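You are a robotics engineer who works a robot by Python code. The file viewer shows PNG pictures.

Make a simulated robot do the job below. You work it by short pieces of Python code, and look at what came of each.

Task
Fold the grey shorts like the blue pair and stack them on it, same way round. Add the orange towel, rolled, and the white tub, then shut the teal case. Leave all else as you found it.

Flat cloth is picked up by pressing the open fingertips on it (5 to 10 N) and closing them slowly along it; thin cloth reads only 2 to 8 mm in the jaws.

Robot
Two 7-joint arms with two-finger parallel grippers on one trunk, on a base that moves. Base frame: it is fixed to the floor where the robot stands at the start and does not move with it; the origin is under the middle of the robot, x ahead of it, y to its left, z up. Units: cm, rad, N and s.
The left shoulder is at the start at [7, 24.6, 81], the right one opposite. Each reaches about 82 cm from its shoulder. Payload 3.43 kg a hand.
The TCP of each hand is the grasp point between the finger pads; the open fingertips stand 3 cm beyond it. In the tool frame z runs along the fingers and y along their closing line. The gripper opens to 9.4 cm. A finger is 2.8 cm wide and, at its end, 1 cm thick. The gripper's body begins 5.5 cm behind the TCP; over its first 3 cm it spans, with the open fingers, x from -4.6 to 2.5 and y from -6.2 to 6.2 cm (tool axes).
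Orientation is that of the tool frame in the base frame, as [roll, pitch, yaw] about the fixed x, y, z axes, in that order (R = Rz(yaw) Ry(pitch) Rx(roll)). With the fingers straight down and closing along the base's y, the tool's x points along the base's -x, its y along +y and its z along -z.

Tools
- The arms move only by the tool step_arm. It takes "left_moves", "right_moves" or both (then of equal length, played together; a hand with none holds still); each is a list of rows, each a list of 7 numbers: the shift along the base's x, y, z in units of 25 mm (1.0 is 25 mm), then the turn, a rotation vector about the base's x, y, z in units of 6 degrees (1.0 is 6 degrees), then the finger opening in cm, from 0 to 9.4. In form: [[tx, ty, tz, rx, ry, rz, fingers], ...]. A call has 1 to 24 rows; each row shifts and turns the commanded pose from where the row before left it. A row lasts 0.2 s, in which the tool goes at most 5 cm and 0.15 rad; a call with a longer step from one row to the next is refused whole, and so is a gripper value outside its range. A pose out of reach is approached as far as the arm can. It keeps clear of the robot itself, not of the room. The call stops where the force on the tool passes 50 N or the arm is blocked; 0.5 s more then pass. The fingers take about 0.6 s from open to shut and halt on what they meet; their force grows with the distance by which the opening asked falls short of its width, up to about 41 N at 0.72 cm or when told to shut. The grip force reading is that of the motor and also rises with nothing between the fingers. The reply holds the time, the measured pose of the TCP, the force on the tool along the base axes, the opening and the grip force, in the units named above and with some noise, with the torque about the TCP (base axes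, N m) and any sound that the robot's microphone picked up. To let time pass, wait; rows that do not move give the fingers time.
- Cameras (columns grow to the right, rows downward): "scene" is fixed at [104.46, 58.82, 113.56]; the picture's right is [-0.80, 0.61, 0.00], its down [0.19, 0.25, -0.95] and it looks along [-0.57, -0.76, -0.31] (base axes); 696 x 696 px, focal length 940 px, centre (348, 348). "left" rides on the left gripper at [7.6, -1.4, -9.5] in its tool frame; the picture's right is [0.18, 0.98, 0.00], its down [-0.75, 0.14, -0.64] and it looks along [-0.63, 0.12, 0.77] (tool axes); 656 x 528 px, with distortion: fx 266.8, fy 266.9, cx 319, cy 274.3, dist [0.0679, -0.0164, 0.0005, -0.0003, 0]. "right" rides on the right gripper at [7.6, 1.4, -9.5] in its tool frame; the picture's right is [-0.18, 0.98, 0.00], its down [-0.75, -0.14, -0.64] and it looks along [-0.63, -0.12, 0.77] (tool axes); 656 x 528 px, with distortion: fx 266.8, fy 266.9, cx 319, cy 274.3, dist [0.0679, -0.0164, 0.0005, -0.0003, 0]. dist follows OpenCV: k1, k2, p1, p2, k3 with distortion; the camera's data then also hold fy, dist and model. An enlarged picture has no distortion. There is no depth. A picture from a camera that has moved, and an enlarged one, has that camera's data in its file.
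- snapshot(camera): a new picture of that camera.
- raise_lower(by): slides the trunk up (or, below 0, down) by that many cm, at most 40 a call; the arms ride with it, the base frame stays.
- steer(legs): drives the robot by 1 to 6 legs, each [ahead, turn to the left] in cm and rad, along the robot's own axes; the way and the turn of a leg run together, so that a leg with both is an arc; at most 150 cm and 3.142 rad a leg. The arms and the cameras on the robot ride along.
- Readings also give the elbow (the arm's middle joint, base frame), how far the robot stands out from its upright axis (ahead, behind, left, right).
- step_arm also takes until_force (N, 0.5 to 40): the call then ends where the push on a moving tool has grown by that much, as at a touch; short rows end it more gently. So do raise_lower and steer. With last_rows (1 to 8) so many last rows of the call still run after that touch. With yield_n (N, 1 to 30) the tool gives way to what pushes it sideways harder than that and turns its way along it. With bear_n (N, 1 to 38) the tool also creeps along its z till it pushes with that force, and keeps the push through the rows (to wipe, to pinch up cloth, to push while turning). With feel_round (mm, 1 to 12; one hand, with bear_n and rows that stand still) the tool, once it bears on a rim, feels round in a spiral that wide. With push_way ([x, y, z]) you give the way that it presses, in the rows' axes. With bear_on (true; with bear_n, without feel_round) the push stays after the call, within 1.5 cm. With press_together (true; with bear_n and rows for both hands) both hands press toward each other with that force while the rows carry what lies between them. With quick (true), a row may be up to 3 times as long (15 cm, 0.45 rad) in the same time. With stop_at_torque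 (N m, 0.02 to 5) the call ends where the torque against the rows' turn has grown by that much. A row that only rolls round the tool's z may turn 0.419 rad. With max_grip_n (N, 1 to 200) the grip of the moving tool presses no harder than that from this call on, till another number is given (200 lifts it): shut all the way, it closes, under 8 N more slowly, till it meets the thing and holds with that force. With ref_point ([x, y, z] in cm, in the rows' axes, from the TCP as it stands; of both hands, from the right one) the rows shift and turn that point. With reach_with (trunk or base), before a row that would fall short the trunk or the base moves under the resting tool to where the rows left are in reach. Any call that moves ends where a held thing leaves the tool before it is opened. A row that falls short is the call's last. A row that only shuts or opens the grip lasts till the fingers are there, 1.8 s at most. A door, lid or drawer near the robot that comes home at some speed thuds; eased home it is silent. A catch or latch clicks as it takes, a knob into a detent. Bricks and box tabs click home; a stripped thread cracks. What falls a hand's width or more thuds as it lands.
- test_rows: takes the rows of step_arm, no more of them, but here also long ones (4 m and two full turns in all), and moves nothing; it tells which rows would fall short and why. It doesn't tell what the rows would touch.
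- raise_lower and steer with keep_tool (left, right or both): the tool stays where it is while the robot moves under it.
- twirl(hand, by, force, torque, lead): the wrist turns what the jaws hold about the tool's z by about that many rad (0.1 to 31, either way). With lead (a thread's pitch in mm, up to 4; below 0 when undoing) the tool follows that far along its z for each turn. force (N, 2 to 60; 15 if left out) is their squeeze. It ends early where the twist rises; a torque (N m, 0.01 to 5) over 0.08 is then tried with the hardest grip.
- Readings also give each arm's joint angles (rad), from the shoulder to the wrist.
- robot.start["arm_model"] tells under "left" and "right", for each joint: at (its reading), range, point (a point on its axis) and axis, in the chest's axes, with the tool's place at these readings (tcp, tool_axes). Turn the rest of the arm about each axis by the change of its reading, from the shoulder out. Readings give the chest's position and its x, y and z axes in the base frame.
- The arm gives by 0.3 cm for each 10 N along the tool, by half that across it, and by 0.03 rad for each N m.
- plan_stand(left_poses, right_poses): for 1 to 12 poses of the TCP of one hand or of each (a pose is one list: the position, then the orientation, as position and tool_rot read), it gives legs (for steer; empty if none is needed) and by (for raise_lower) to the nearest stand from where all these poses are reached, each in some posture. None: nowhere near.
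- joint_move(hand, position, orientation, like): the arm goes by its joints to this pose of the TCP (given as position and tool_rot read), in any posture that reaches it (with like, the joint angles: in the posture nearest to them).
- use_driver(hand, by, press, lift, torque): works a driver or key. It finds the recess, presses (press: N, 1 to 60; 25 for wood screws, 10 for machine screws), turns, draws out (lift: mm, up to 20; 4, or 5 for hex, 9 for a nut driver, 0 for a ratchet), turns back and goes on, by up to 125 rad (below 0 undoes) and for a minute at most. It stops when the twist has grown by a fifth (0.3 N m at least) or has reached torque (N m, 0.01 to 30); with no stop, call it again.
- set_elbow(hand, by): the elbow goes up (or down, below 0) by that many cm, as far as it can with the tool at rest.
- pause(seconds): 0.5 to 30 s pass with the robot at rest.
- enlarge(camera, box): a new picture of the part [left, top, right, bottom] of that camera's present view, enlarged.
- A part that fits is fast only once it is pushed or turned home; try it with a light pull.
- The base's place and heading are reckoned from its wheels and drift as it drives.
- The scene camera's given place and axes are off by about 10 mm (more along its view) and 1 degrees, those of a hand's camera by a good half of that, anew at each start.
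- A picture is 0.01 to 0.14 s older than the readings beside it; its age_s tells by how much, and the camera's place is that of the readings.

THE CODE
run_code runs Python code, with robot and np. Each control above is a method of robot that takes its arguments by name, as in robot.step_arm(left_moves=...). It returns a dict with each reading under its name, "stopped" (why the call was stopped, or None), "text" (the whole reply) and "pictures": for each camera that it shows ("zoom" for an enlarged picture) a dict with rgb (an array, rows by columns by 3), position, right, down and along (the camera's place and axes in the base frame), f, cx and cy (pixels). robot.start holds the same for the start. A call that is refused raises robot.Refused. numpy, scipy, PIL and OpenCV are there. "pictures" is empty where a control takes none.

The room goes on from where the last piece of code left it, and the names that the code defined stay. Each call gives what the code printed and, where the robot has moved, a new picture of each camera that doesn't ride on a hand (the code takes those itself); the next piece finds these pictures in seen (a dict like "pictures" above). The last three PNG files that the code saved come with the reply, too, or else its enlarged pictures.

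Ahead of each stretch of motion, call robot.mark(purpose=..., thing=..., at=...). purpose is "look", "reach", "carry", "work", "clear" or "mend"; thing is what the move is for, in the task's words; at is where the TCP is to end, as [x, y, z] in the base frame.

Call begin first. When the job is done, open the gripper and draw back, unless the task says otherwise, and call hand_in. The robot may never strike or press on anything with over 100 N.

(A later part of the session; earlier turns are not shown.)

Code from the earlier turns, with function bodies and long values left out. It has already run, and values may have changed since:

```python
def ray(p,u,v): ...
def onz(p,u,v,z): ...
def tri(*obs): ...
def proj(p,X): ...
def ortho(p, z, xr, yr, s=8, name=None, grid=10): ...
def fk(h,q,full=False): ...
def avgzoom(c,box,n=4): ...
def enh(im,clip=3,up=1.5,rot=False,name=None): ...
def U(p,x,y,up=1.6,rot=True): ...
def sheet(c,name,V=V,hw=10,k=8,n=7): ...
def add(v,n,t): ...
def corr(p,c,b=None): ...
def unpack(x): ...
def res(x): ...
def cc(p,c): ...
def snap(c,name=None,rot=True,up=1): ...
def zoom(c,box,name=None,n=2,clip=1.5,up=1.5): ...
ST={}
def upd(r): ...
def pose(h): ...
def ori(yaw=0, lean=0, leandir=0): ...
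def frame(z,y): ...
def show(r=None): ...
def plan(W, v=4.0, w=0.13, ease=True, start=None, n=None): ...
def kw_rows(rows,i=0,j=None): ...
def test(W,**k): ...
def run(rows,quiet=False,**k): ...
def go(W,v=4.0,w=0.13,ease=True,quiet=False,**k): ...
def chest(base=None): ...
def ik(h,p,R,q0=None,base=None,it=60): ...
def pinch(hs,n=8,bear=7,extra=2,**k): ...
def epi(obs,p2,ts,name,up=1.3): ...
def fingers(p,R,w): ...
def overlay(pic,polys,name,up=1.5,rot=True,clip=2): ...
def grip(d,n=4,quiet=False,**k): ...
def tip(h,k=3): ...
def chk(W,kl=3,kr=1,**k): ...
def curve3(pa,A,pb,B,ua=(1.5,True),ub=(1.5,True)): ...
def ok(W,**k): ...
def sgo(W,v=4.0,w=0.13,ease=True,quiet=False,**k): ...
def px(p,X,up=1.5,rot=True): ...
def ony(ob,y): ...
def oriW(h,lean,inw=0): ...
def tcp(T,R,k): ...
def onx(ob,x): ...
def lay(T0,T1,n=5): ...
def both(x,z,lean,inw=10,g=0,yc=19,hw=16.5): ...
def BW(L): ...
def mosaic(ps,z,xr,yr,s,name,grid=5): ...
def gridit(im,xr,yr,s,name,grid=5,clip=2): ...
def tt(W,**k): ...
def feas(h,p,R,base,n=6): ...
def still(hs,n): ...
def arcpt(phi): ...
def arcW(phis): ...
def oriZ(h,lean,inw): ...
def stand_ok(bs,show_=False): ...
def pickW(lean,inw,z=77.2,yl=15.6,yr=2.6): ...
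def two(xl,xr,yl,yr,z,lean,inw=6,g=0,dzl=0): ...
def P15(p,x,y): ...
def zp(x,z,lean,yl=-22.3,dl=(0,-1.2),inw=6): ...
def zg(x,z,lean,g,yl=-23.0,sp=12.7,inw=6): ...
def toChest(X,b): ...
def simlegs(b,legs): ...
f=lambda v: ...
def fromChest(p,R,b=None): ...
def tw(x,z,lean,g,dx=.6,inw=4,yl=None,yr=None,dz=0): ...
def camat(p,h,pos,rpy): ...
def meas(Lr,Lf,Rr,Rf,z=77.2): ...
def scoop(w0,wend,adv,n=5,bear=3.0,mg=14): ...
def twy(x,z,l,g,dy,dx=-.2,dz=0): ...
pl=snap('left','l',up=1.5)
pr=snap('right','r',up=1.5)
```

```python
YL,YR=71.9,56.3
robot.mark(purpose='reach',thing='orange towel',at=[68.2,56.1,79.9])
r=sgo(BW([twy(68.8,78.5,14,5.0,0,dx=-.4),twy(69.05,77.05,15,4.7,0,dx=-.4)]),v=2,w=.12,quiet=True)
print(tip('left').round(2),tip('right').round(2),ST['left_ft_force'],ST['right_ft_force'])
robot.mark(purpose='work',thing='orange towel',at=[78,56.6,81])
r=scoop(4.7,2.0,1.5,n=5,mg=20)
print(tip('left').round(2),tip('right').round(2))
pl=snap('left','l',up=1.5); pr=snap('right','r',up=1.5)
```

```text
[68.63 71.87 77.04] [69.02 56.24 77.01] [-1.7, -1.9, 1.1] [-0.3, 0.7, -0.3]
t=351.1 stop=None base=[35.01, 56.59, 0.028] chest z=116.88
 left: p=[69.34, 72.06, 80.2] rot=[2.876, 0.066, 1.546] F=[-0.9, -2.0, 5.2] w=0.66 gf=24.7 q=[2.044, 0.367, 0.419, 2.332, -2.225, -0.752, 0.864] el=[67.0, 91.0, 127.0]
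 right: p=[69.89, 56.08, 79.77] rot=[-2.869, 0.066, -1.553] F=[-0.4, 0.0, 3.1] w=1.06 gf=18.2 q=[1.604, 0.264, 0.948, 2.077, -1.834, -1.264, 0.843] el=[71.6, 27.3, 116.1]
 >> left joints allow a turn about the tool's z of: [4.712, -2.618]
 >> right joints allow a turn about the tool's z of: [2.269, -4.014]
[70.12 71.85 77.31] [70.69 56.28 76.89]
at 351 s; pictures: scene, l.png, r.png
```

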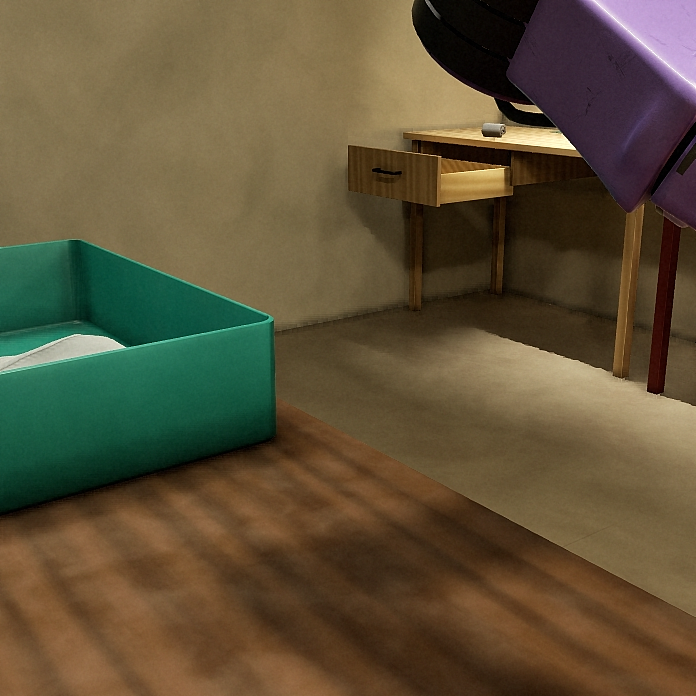

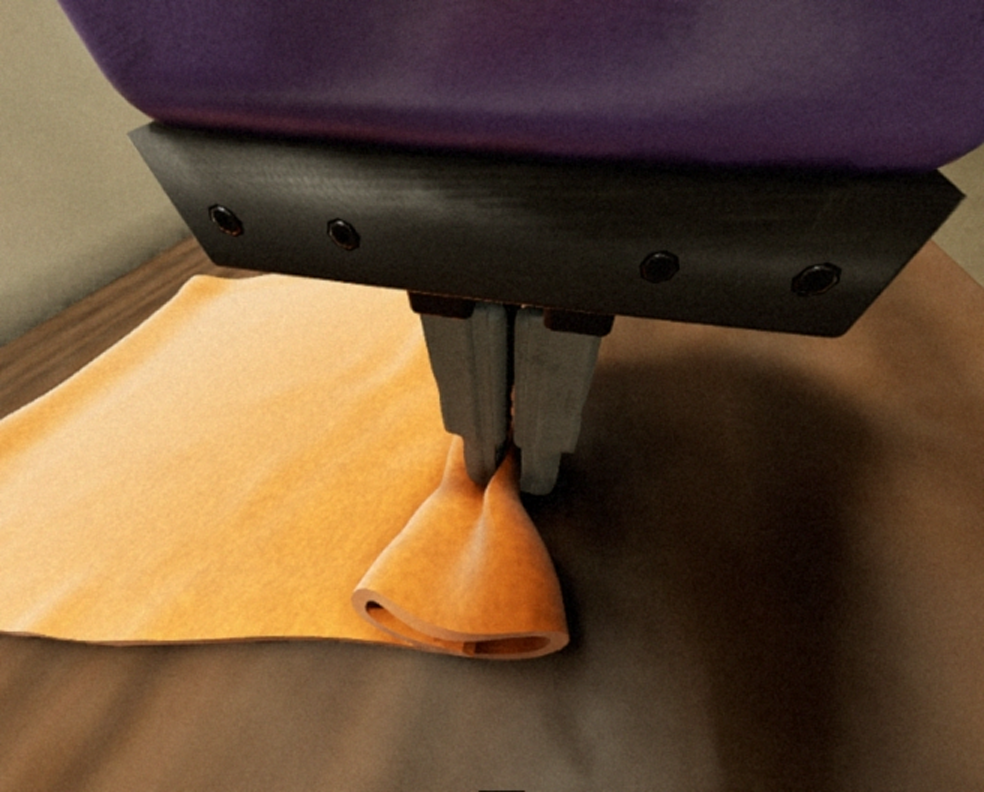

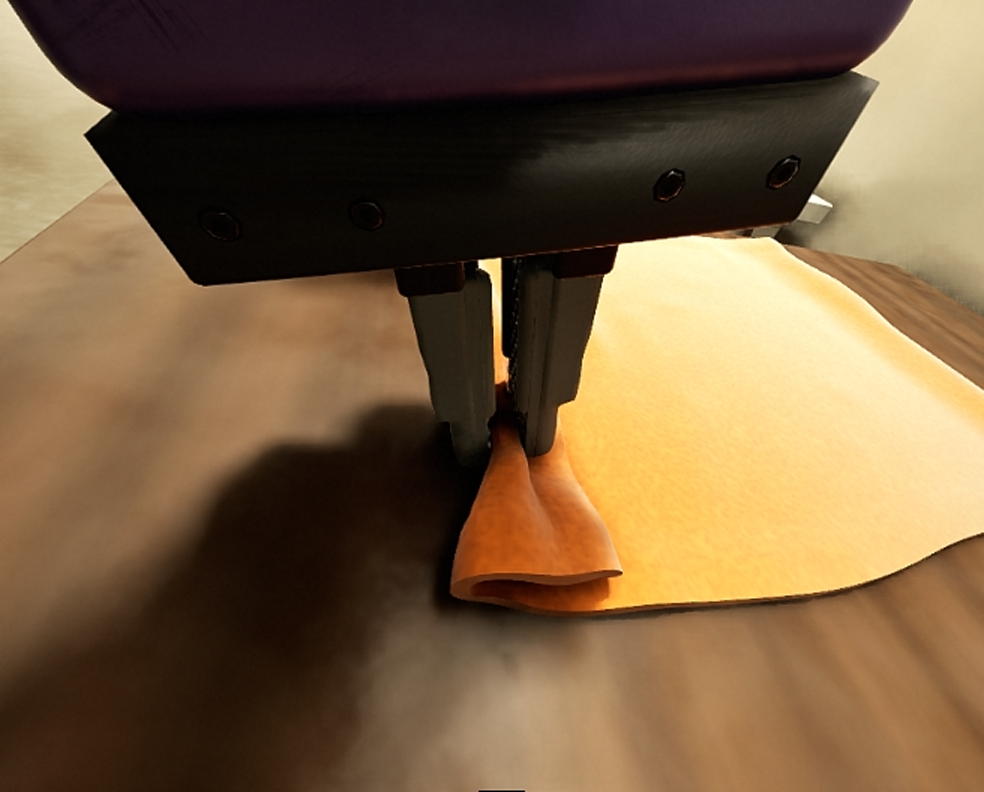

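```python
W=BW([twy(70.2,78.5,-4,0,.05,dx=-.55,dz=.3),twy(71.2,79.9,-30,0,.15,dx=-.6,dz=.2),twy(73.5,80.1,-50,0,.3,dx=-.6),twy(75.8,79.1,-54,0,.4,dx=-.6)])
r=sgo(W,v=1.8,w=.13)
YL+=.4;YR+=.4
pl=snap('left','l',up=1.5); pr=snap('right','r',up=1.5)
zl=zoom('left',[230,55,430,250],'zl',n=3,clip=2.0,up=1.3)
zr=zoom('right',[190,70,390,265],'zr',n=3,clip=2.0,up=1.3)
```

```text
t=354.4 stop=None base=[35.01, 56.59, 0.028] chest z=116.85
 left: p=[77.56, 72.52, 80.81] rot=[-2.197, 0.038, 1.625] F=[1.9, 0.4, 0.3] w=0.59 gf=21.4 q=[1.555, 0.178, 0.628, 1.014, 0.213, -1.993, -0.513] el=[70.3, 85.2, 114.0]
 right: p=[78.13, 56.5, 80.69] rot=[2.194, 0.044, -1.63] F=[1.1, -0.4, 3.4] w=0.73 gf=25.6 q=[1.264, -0.059, 1.147, 0.635, 0.031, -2.227, -0.091] el=[69.7, 36.9, 107.0]
 >> left joints allow a turn about the tool's z of: [3.316, -3.84]
 >> right joints allow a turn about the tool's z of: [3.316, -3.491]
at 354 s; pictures: scene, r.png, zl.png, zr.png
```

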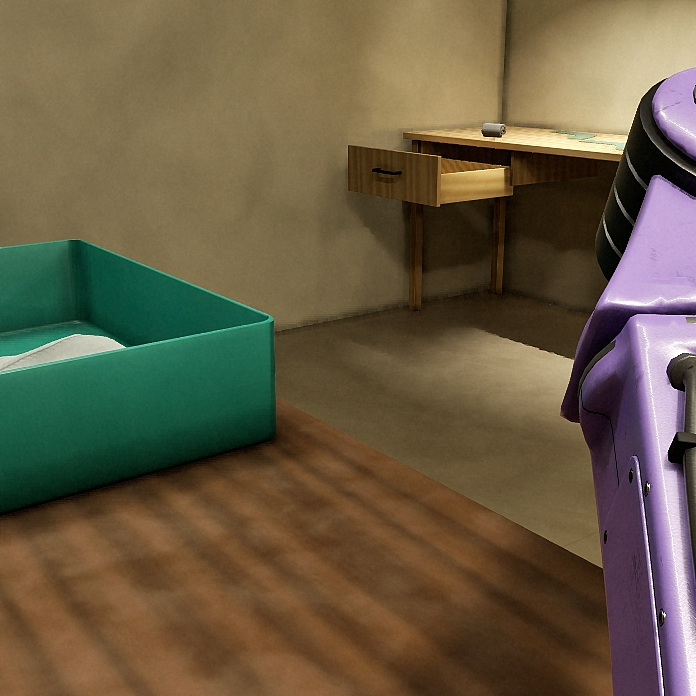

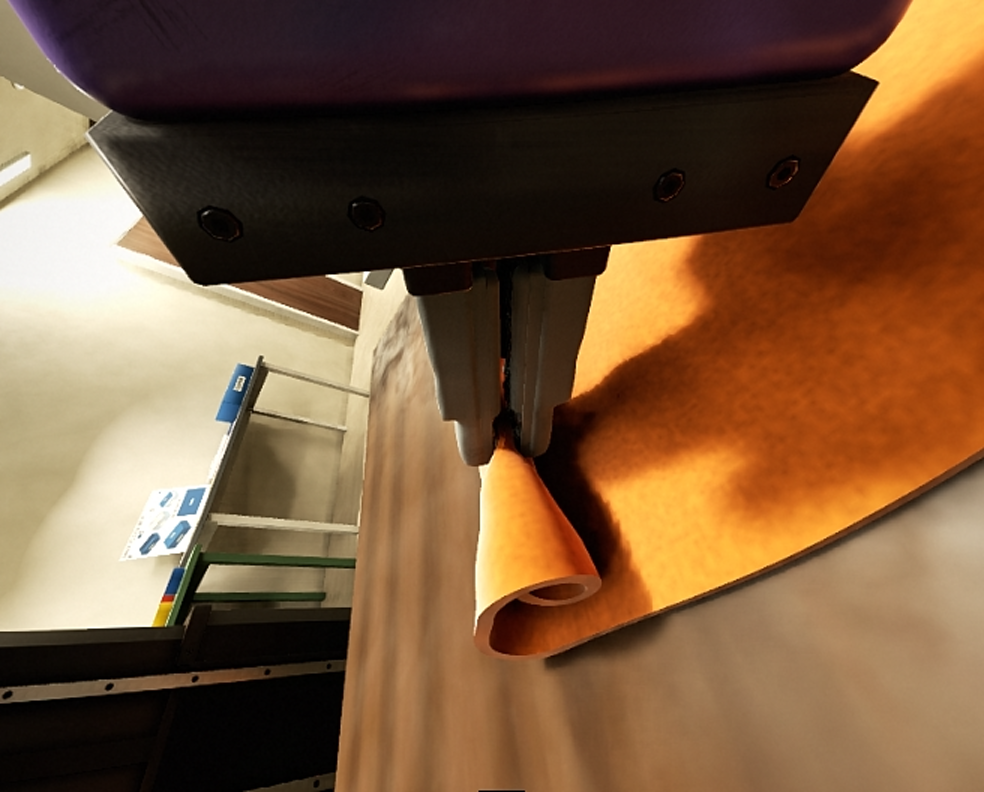

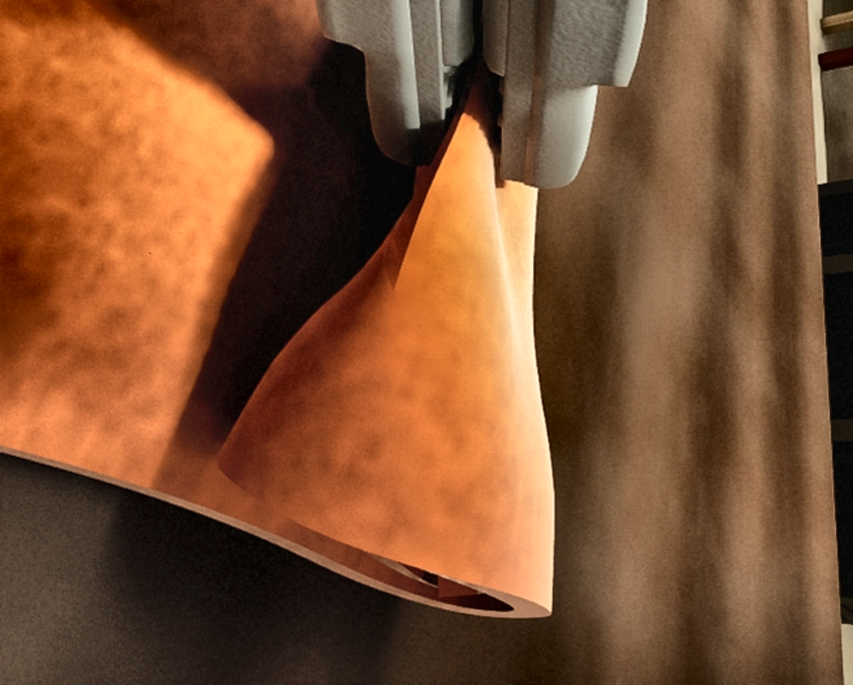

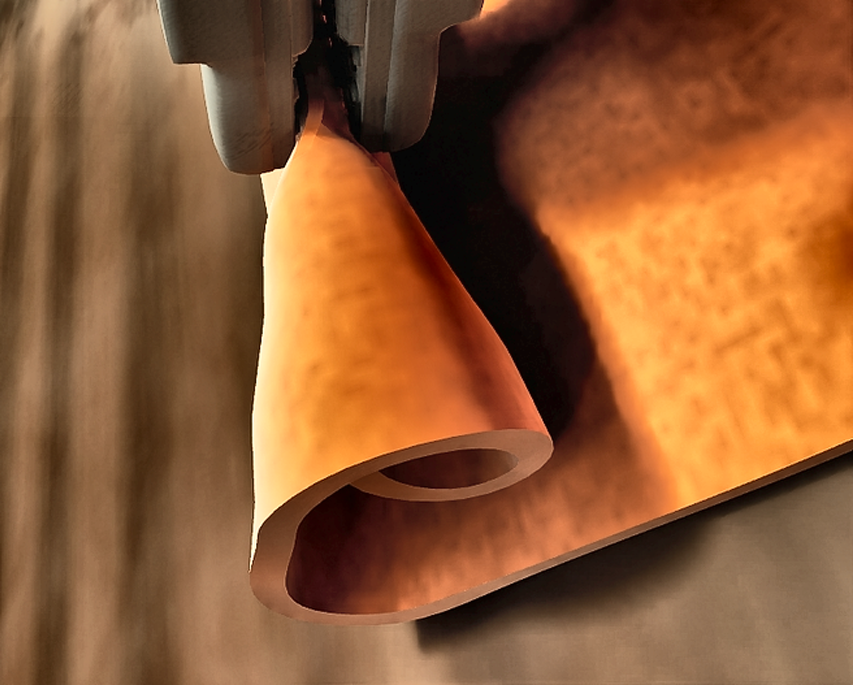

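```python
r=sgo(BW([twy(76.1,78.6,-52,0,0,dx=-.6)]),v=1.0,w=.13,quiet=True)
r=grip({'left':2.4,'right':2.4},3,max_grip_n=200,quiet=True)
robot.mark(purpose='reach',thing='orange towel',at=[71.5,56.5,84])
r=sgo(BW([twy(77.0,80.2,-42,3.4,0,dx=-.6),twy(75.3,82.0,-15,5,0,dx=-.6),twy(72.5,81.0,14,6.0,0,dx=-.6)]),v=2.5,w=.14)
pl=snap('left','l',up=1.5); pr=snap('right','r',up=1.5)
```

```text
t=368.8 stop=None base=[35.01, 56.59, 0.028] chest z=116.88
 left: p=[71.11, 72.46, 83.95] rot=[2.894, 0.065, 1.555] F=[-1.1, -1.2, 1.1] w=5.87 gf=0.0 q=[2.215, 0.363, 0.403, 2.353, -2.026, -0.635, 0.67] el=[65.0, 90.8, 131.2]
 right: p=[71.72, 56.41, 83.91] rot=[-2.894, 0.066, -1.559] F=[-0.5, 0.6, -0.5] w=5.94 gf=0.0 q=[1.819, 0.223, 0.922, 2.089, -1.655, -1.127, 0.75] el=[71.2, 28.4, 122.2]
 >> left joints allow a turn about the tool's z of: [4.538, -2.618]
 >> right joints allow a turn about the tool's z of: [2.269, -3.665]
at 369 s; pictures: scene, l.png, r.png
```

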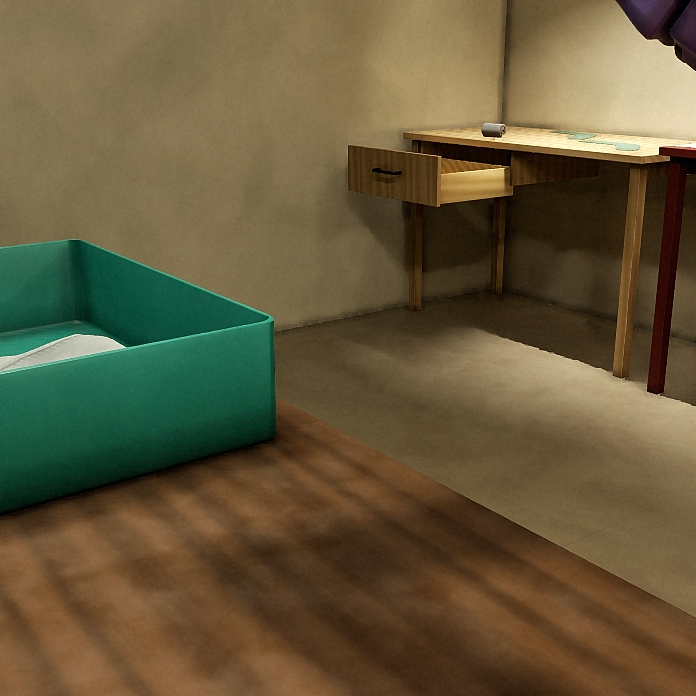

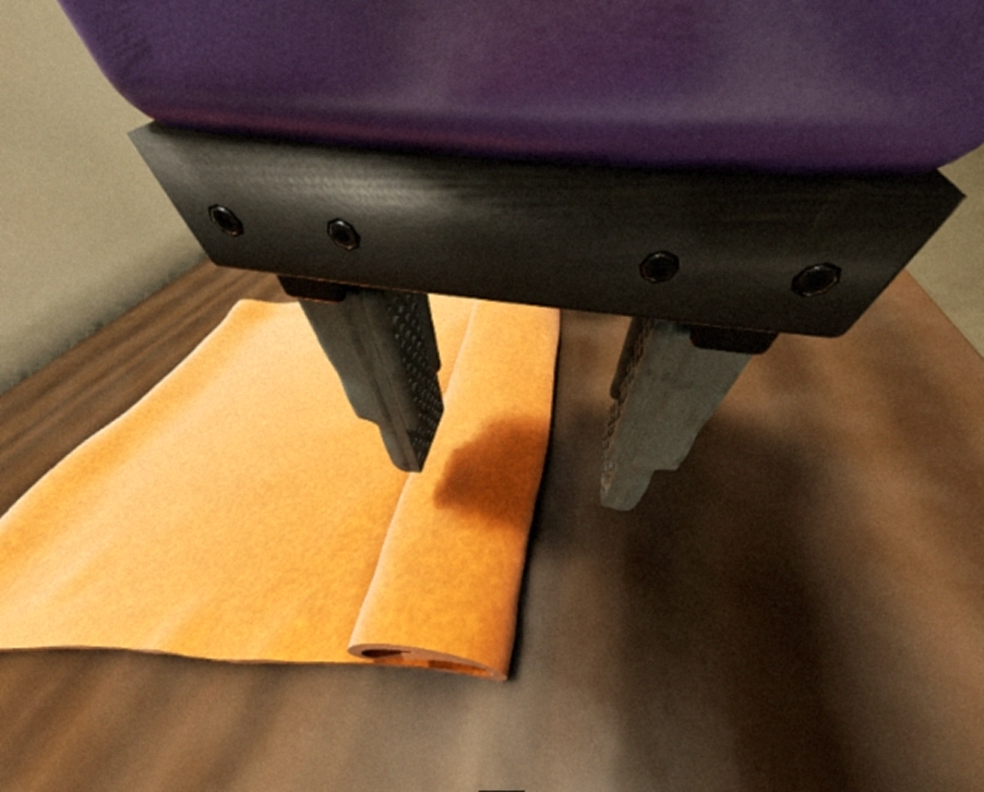

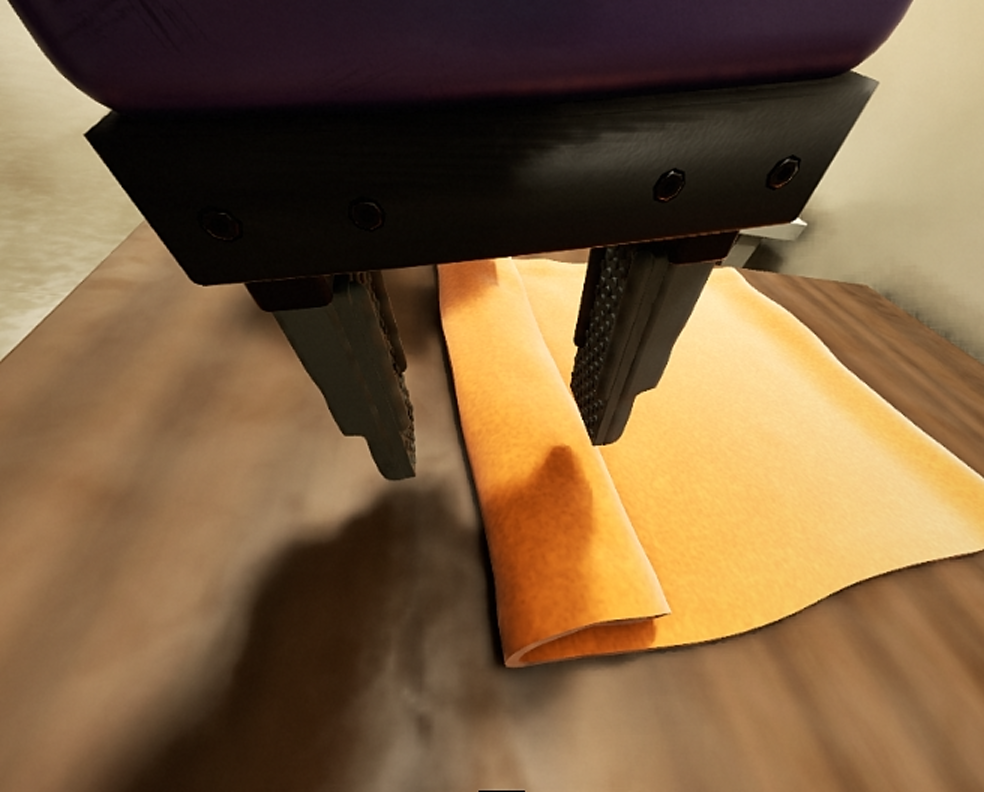

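```python
meas([(508,678),(532,520),(551,410),(559,320)],[(349,650),(397,505),(444,400),(475,310)],[(505,665),(484,530),(455,390),(438,275)],[(670,612),(620,500),(570,390),(513,265)],z=77.4)
print(onz(*U(pr,733,268,1.5,True),76.2),onz(*U(pl,240,300,1.5,True),76.2))
mosaic([pl],76.2,(65,112),(44,86),14,'ml',grid=5)
zl=zoom('left',[300,55,440,130],'zl',n=4,clip=2.5,up=1.5)
zr=zoom('right',[195,65,335,140],'zr',n=4,clip=2.5,up=1.5)
```

```text
Lrear [[71.7, 78.0], [71.7, 73.0], [71.5, 67.3], [71.9, 59.9]]
Lfront [[77.4, 78.0], [77.8, 72.7], [77.6, 66.5], [77.9, 58.0]]
Rrear [[72.3, 50.3], [72.3, 54.4], [72.0, 61.6], [72.0, 72.4]]
Rfront [[78.6, 50.9], [78.5, 55.2], [78.4, 61.8], [77.9, 75.1]]
[105.24849995  82.30993212  76.2       ] [105.86823373  50.83248356  76.2       ]
at 369 s; pictures: ml.png, zl.png, zr.png
```

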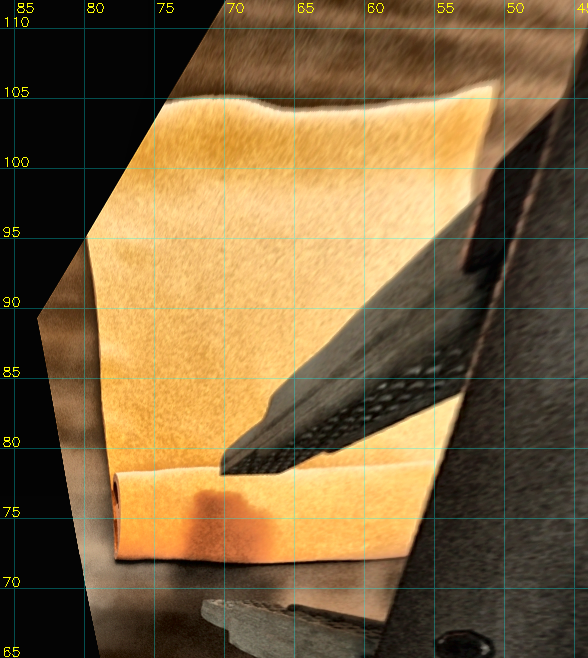

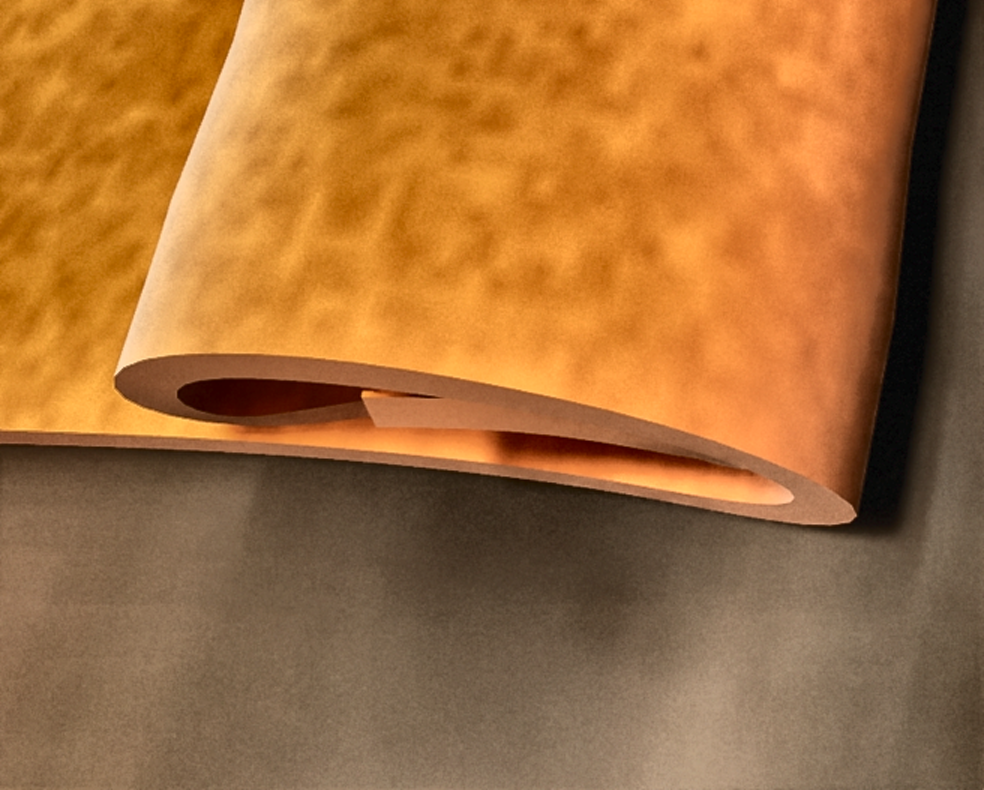

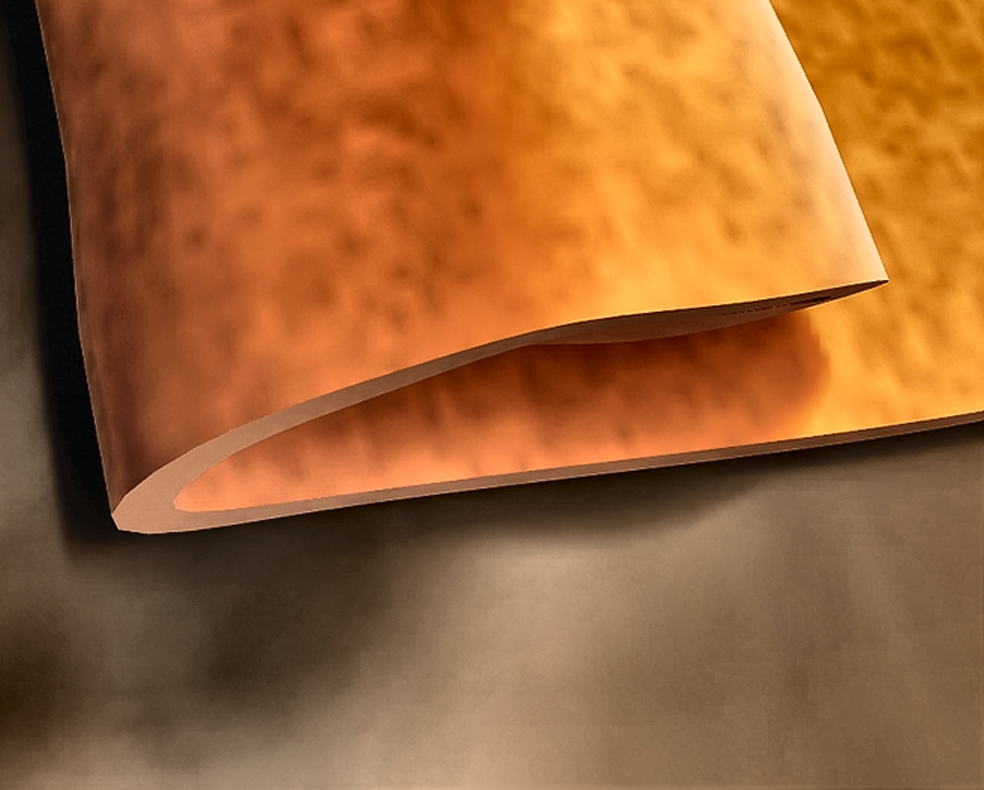

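```python
YL,YR=72.2,56.6
robot.mark(purpose='reach',thing='orange towel',at=[72.6,56.4,80])
r=upd(robot.raise_lower(by=-9,keep_tool='both'))
r=sgo(BW([twy(73.2,78.7,17,5.3,0,dx=-.6),twy(73.5,77.2,18,5.0,0,dx=-.6)]),v=2,w=.12,quiet=True)
print(tip('left').round(2),tip('right').round(2),ST['left_ft_force'],ST['right_ft_force'])
robot.mark(purpose='work',thing='orange towel',at=[84,57,81.5])
r=scoop(5.0,2.3,1.5,n=5,mg=20,bear=4.5)
print(tip('left').round(2),tip('right').round(2))
W=BW([twy(75.4,79.0,0,0,.05,dx=-.65,dz=.2),twy(76.8,80.5,-22,0,.2,dx=-.7,dz=.1),twy(79.6,80.8,-38,0,.4,dx=-.8),twy(82.3,79.6,-43,0,.5,dx=-.9)])
print(tt(W))
pl=snap('left','l',up=1.5); pr=snap('right','r',up=1.5)
```

```text
[72.93 72.22 77.21] [73.49 56.62 77.23] [-1.9, -0.4, 1.1] [-0.1, 0.4, -0.5]
t=375.5 stop=None base=[35.01, 56.59, 0.028] chest z=107.86
 left: p=[73.4, 72.4, 80.27] rot=[2.82, 0.066, 1.546] F=[-2.2, -3.0, 6.3] w=0.89 gf=19.0 q=[2.435, 0.318, 0.386, 2.395, -1.902, -0.541, 0.572] el=[61.6, 89.6, 127.3]
 right: p=[74.05, 56.45, 79.96] rot=[-2.824, 0.066, -1.543] F=[-1.7, 2.0, 4.4] w=1.02 gf=19.4 q=[1.948, 0.26, 0.965, 2.121, -1.566, -1.154, 0.696] el=[70.2, 27.4, 116.8]
 >> left joints allow a turn about the tool's z of: [4.538, -2.618]
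 >> right joints allow a turn about the tool's z of: [2.269, -3.665]
[74.34 72.19 77.43] [74.98 56.66 77.12]
every row is in reach
at 376 s; pictures: scene, l.png, r.png
```

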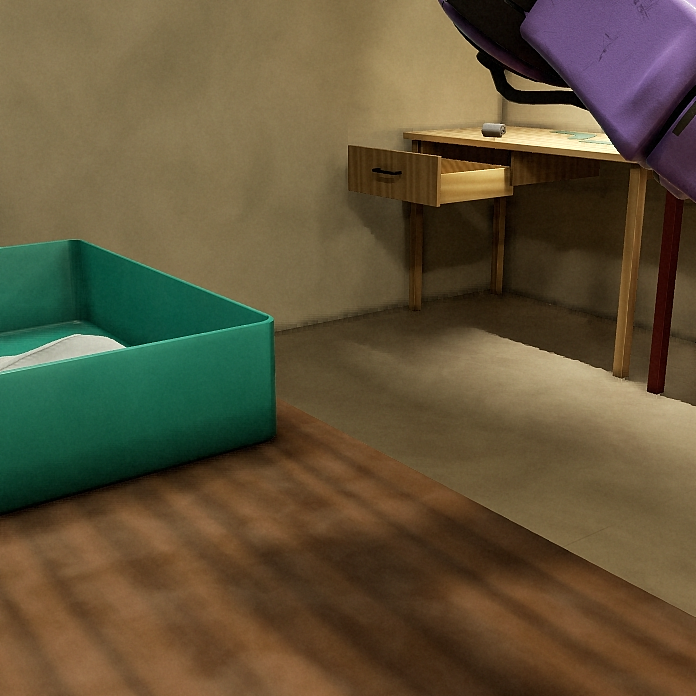

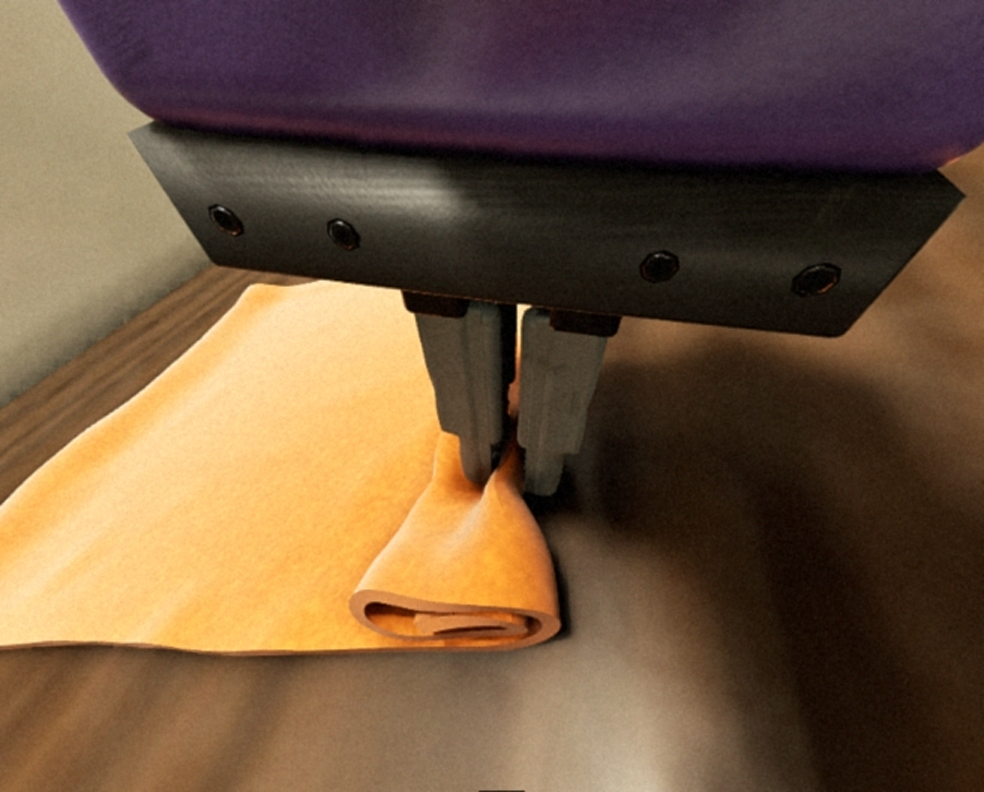

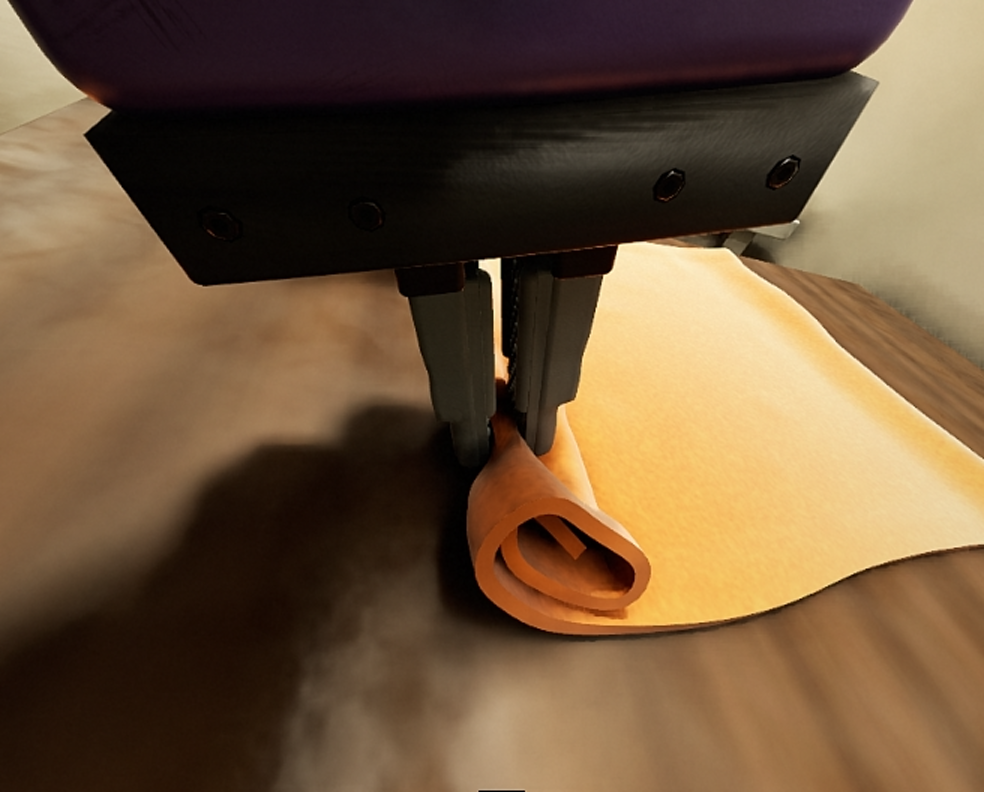

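```python
r=sgo(W,v=1.9,w=.13)
YL+=.5;YR+=.5
pl=snap('left','l',up=1.5); pr=snap('right','r',up=1.5)
```

```text
t=378.6 stop=None base=[35.01, 56.59, 0.028] chest z=107.82
 left: p=[83.49, 72.9, 81.58] rot=[-2.384, 0.049, 1.623] F=[2.5, -0.4, 0.1] w=0.79 gf=18.7 q=[1.812, 0.204, 0.627, 1.077, 0.241, -2.011, -0.489] el=[69.9, 85.9, 112.3]
 right: p=[84.43, 56.94, 81.58] rot=[2.391, 0.047, -1.62] F=[0.2, -0.5, 1.9] w=0.59 gf=21.5 q=[1.529, -0.052, 1.1, 0.691, 0.105, -2.229, -0.059] el=[71.4, 36.7, 105.3]
 >> left joints allow a turn about the tool's z of: [3.491, -3.84]
 >> right joints allow a turn about the tool's z of: [3.316, -3.491]
at 379 s; pictures: scene, l.png, r.png
```

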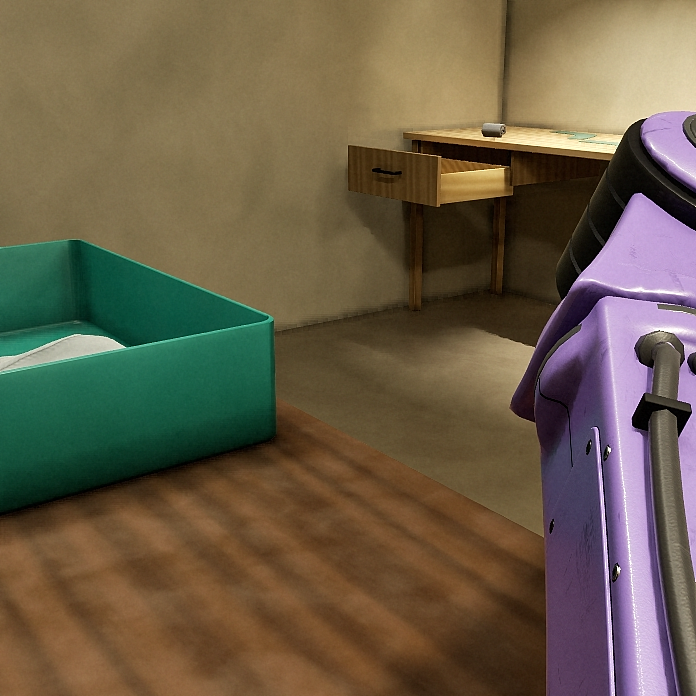

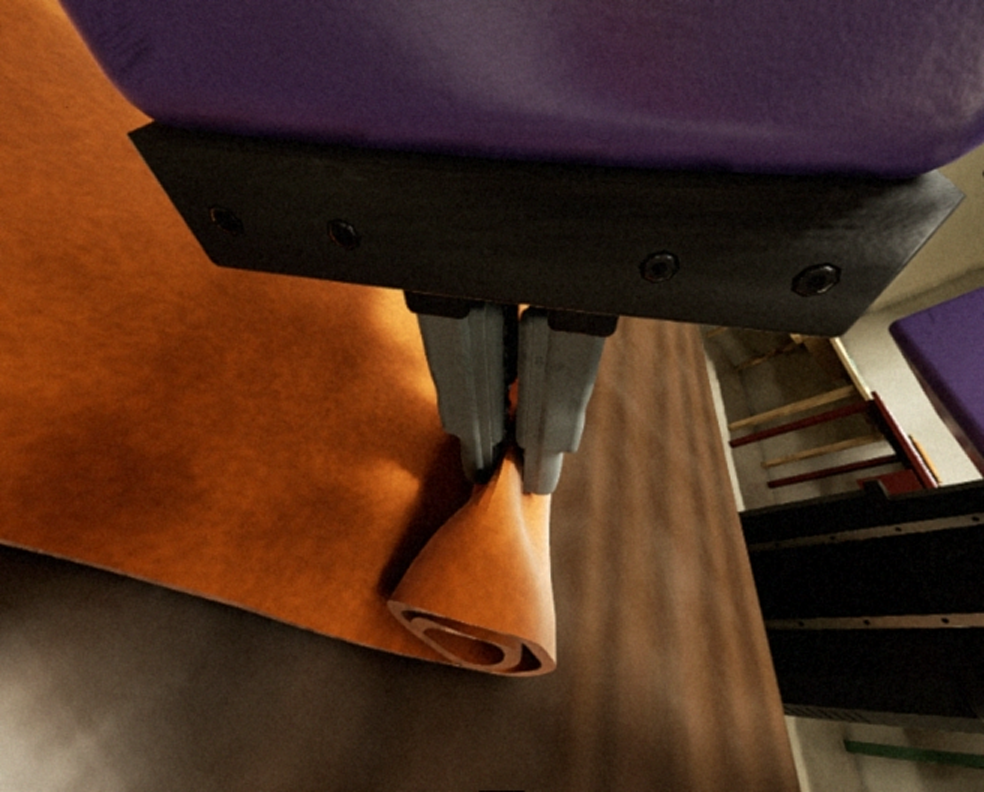

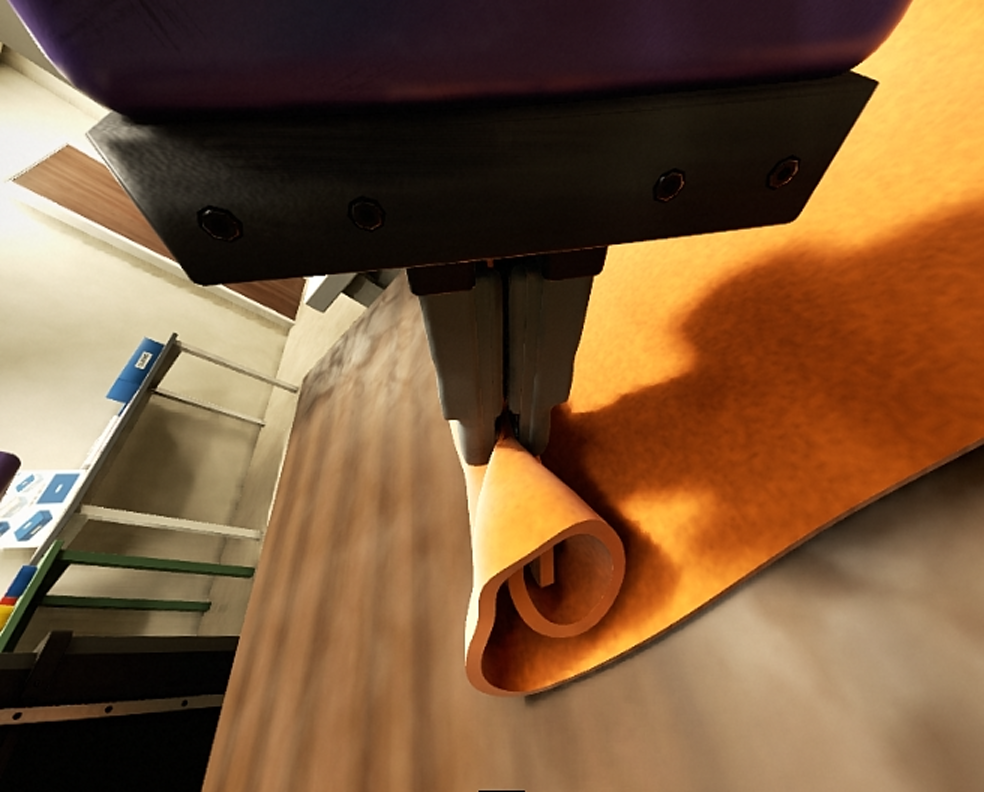

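```python
r=sgo(BW([twy(81.5,79.1,-44,0,0,dx=-.4)]),v=1.0,w=.13,quiet=True)
r=grip({'left':2.6,'right':2.6},3,max_grip_n=200,quiet=True)
robot.mark(purpose='reach',thing='orange towel',at=[77.5,57,84.5])
r=sgo(BW([twy(82.4,80.8,-34,3.6,0,dx=-.6),twy(81,82.4,-10,5.2,0,dx=-.6),twy(78.6,81.5,16,6.4,0,dx=-.6)]),v=2.5,w=.14)
pl=snap('left','l',up=1.5); pr=snap('right','r',up=1.5)
```

```text
t=383.1 stop=None base=[35.01, 56.6, 0.028] chest z=107.84
 left: p=[77.16, 72.89, 84.41] rot=[2.866, 0.068, 1.553] F=[-1.0, -0.7, 0.7] w=6.5 gf=0.0 q=[2.594, 0.229, 0.337, 2.285, -1.23, -0.382, -0.112] el=[58.6, 87.1, 130.7]
 right: p=[77.78, 56.87, 84.36] rot=[-2.866, 0.066, -1.546] F=[-0.3, 0.8, -0.9] w=6.3 gf=0.1 q=[2.077, 0.265, 0.974, 2.018, -1.304, -1.094, 0.438] el=[68.7, 27.3, 120.3]
 >> left joints allow a turn about the tool's z of: [3.142, -5.236]
 >> right joints allow a turn about the tool's z of: [3.142, -3.491]
at 383 s; pictures: scene, l.png, r.png
```

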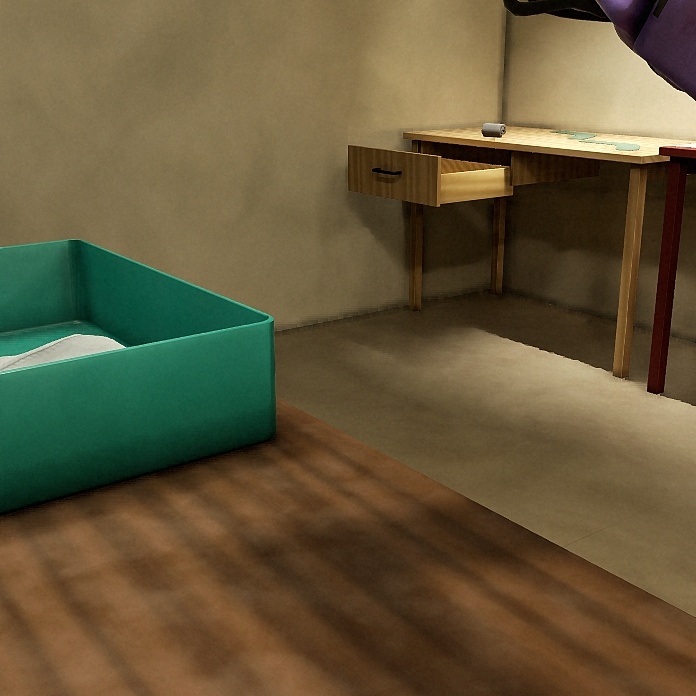

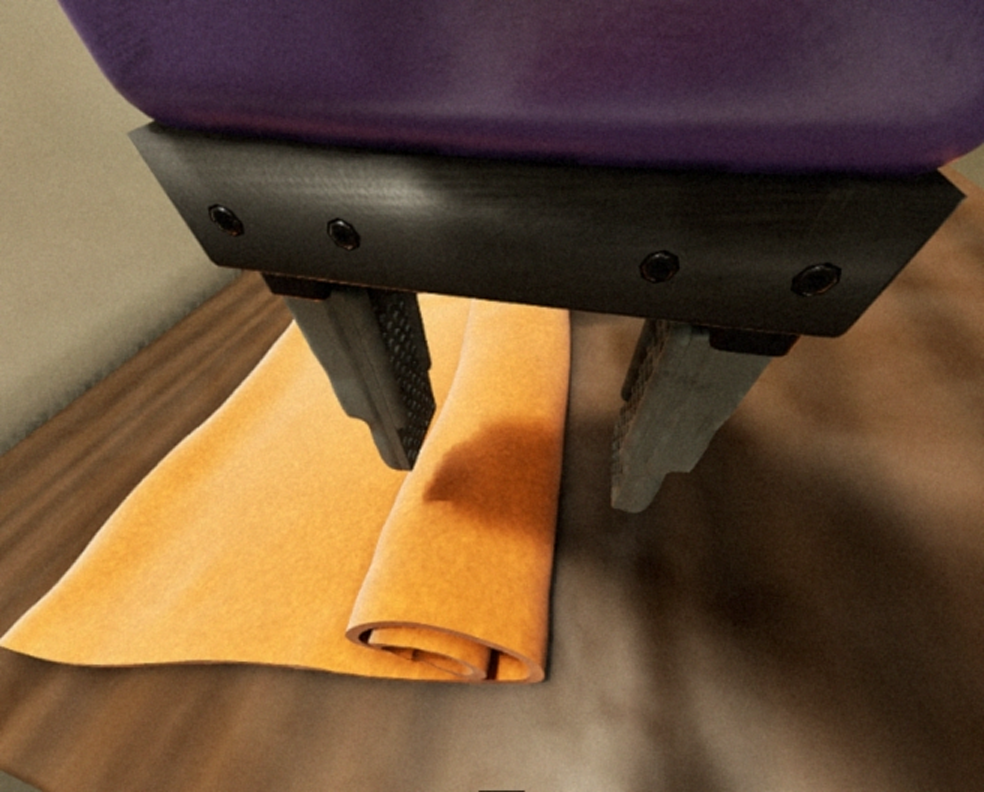

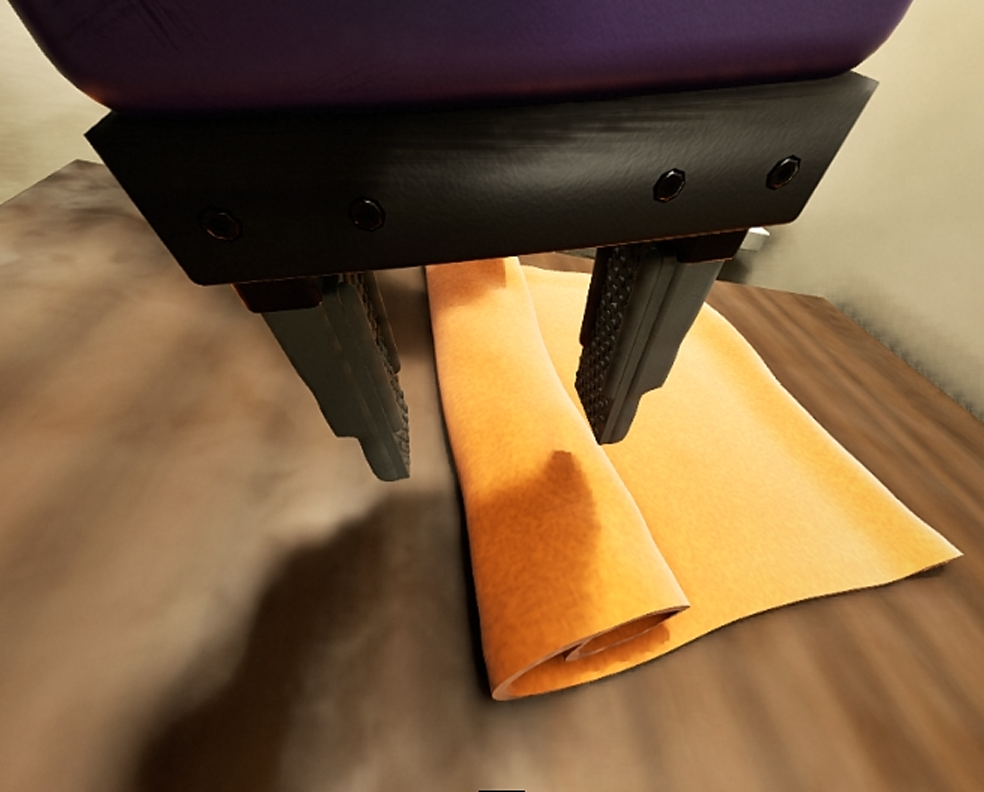

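```python
meas([(543,680),(557,520),(566,410),(570,320)],[(346,633),(395,505),(443,400),(473,310)],[(494,696),(468,530),(441,390),(427,275)],[(690,606),(635,500),(570,390),(521,265)],z=77.7)
print(onz(*U(pr,962,553,1.5,True),77),onz(*U(pl,0,642,1.5,True),77))
zl=zoom('left',[280,55,440,130],'zl',n=4,clip=2.5,up=1.5)
zr=zoom('right',[0,110,110,190],'zr',n=4,clip=2.5,up=1.5)
z1=zoom('left',[556,60,656,140],'z1',n=4,clip=2.5,up=1.5)
```

```text
Lrear [[76.9, 78.2], [77.0, 73.3], [77.1, 67.6], [77.5, 60.2]]
Lfront [[84.2, 77.9], [84.4, 73.0], [84.1, 66.6], [84.6, 57.8]]
Rrear [[78.2, 50.1], [78.0, 55.0], [77.5, 62.2], [77.3, 72.9]]
Rfront [[86.1, 51.6], [85.8, 55.9], [84.8, 62.7], [84.9, 76.4]]
[104.80494401  52.82922864  77.        ] [102.37858408  80.02830544  77.        ]
at 383 s; pictures: zl.png, zr.png, z1.png
```

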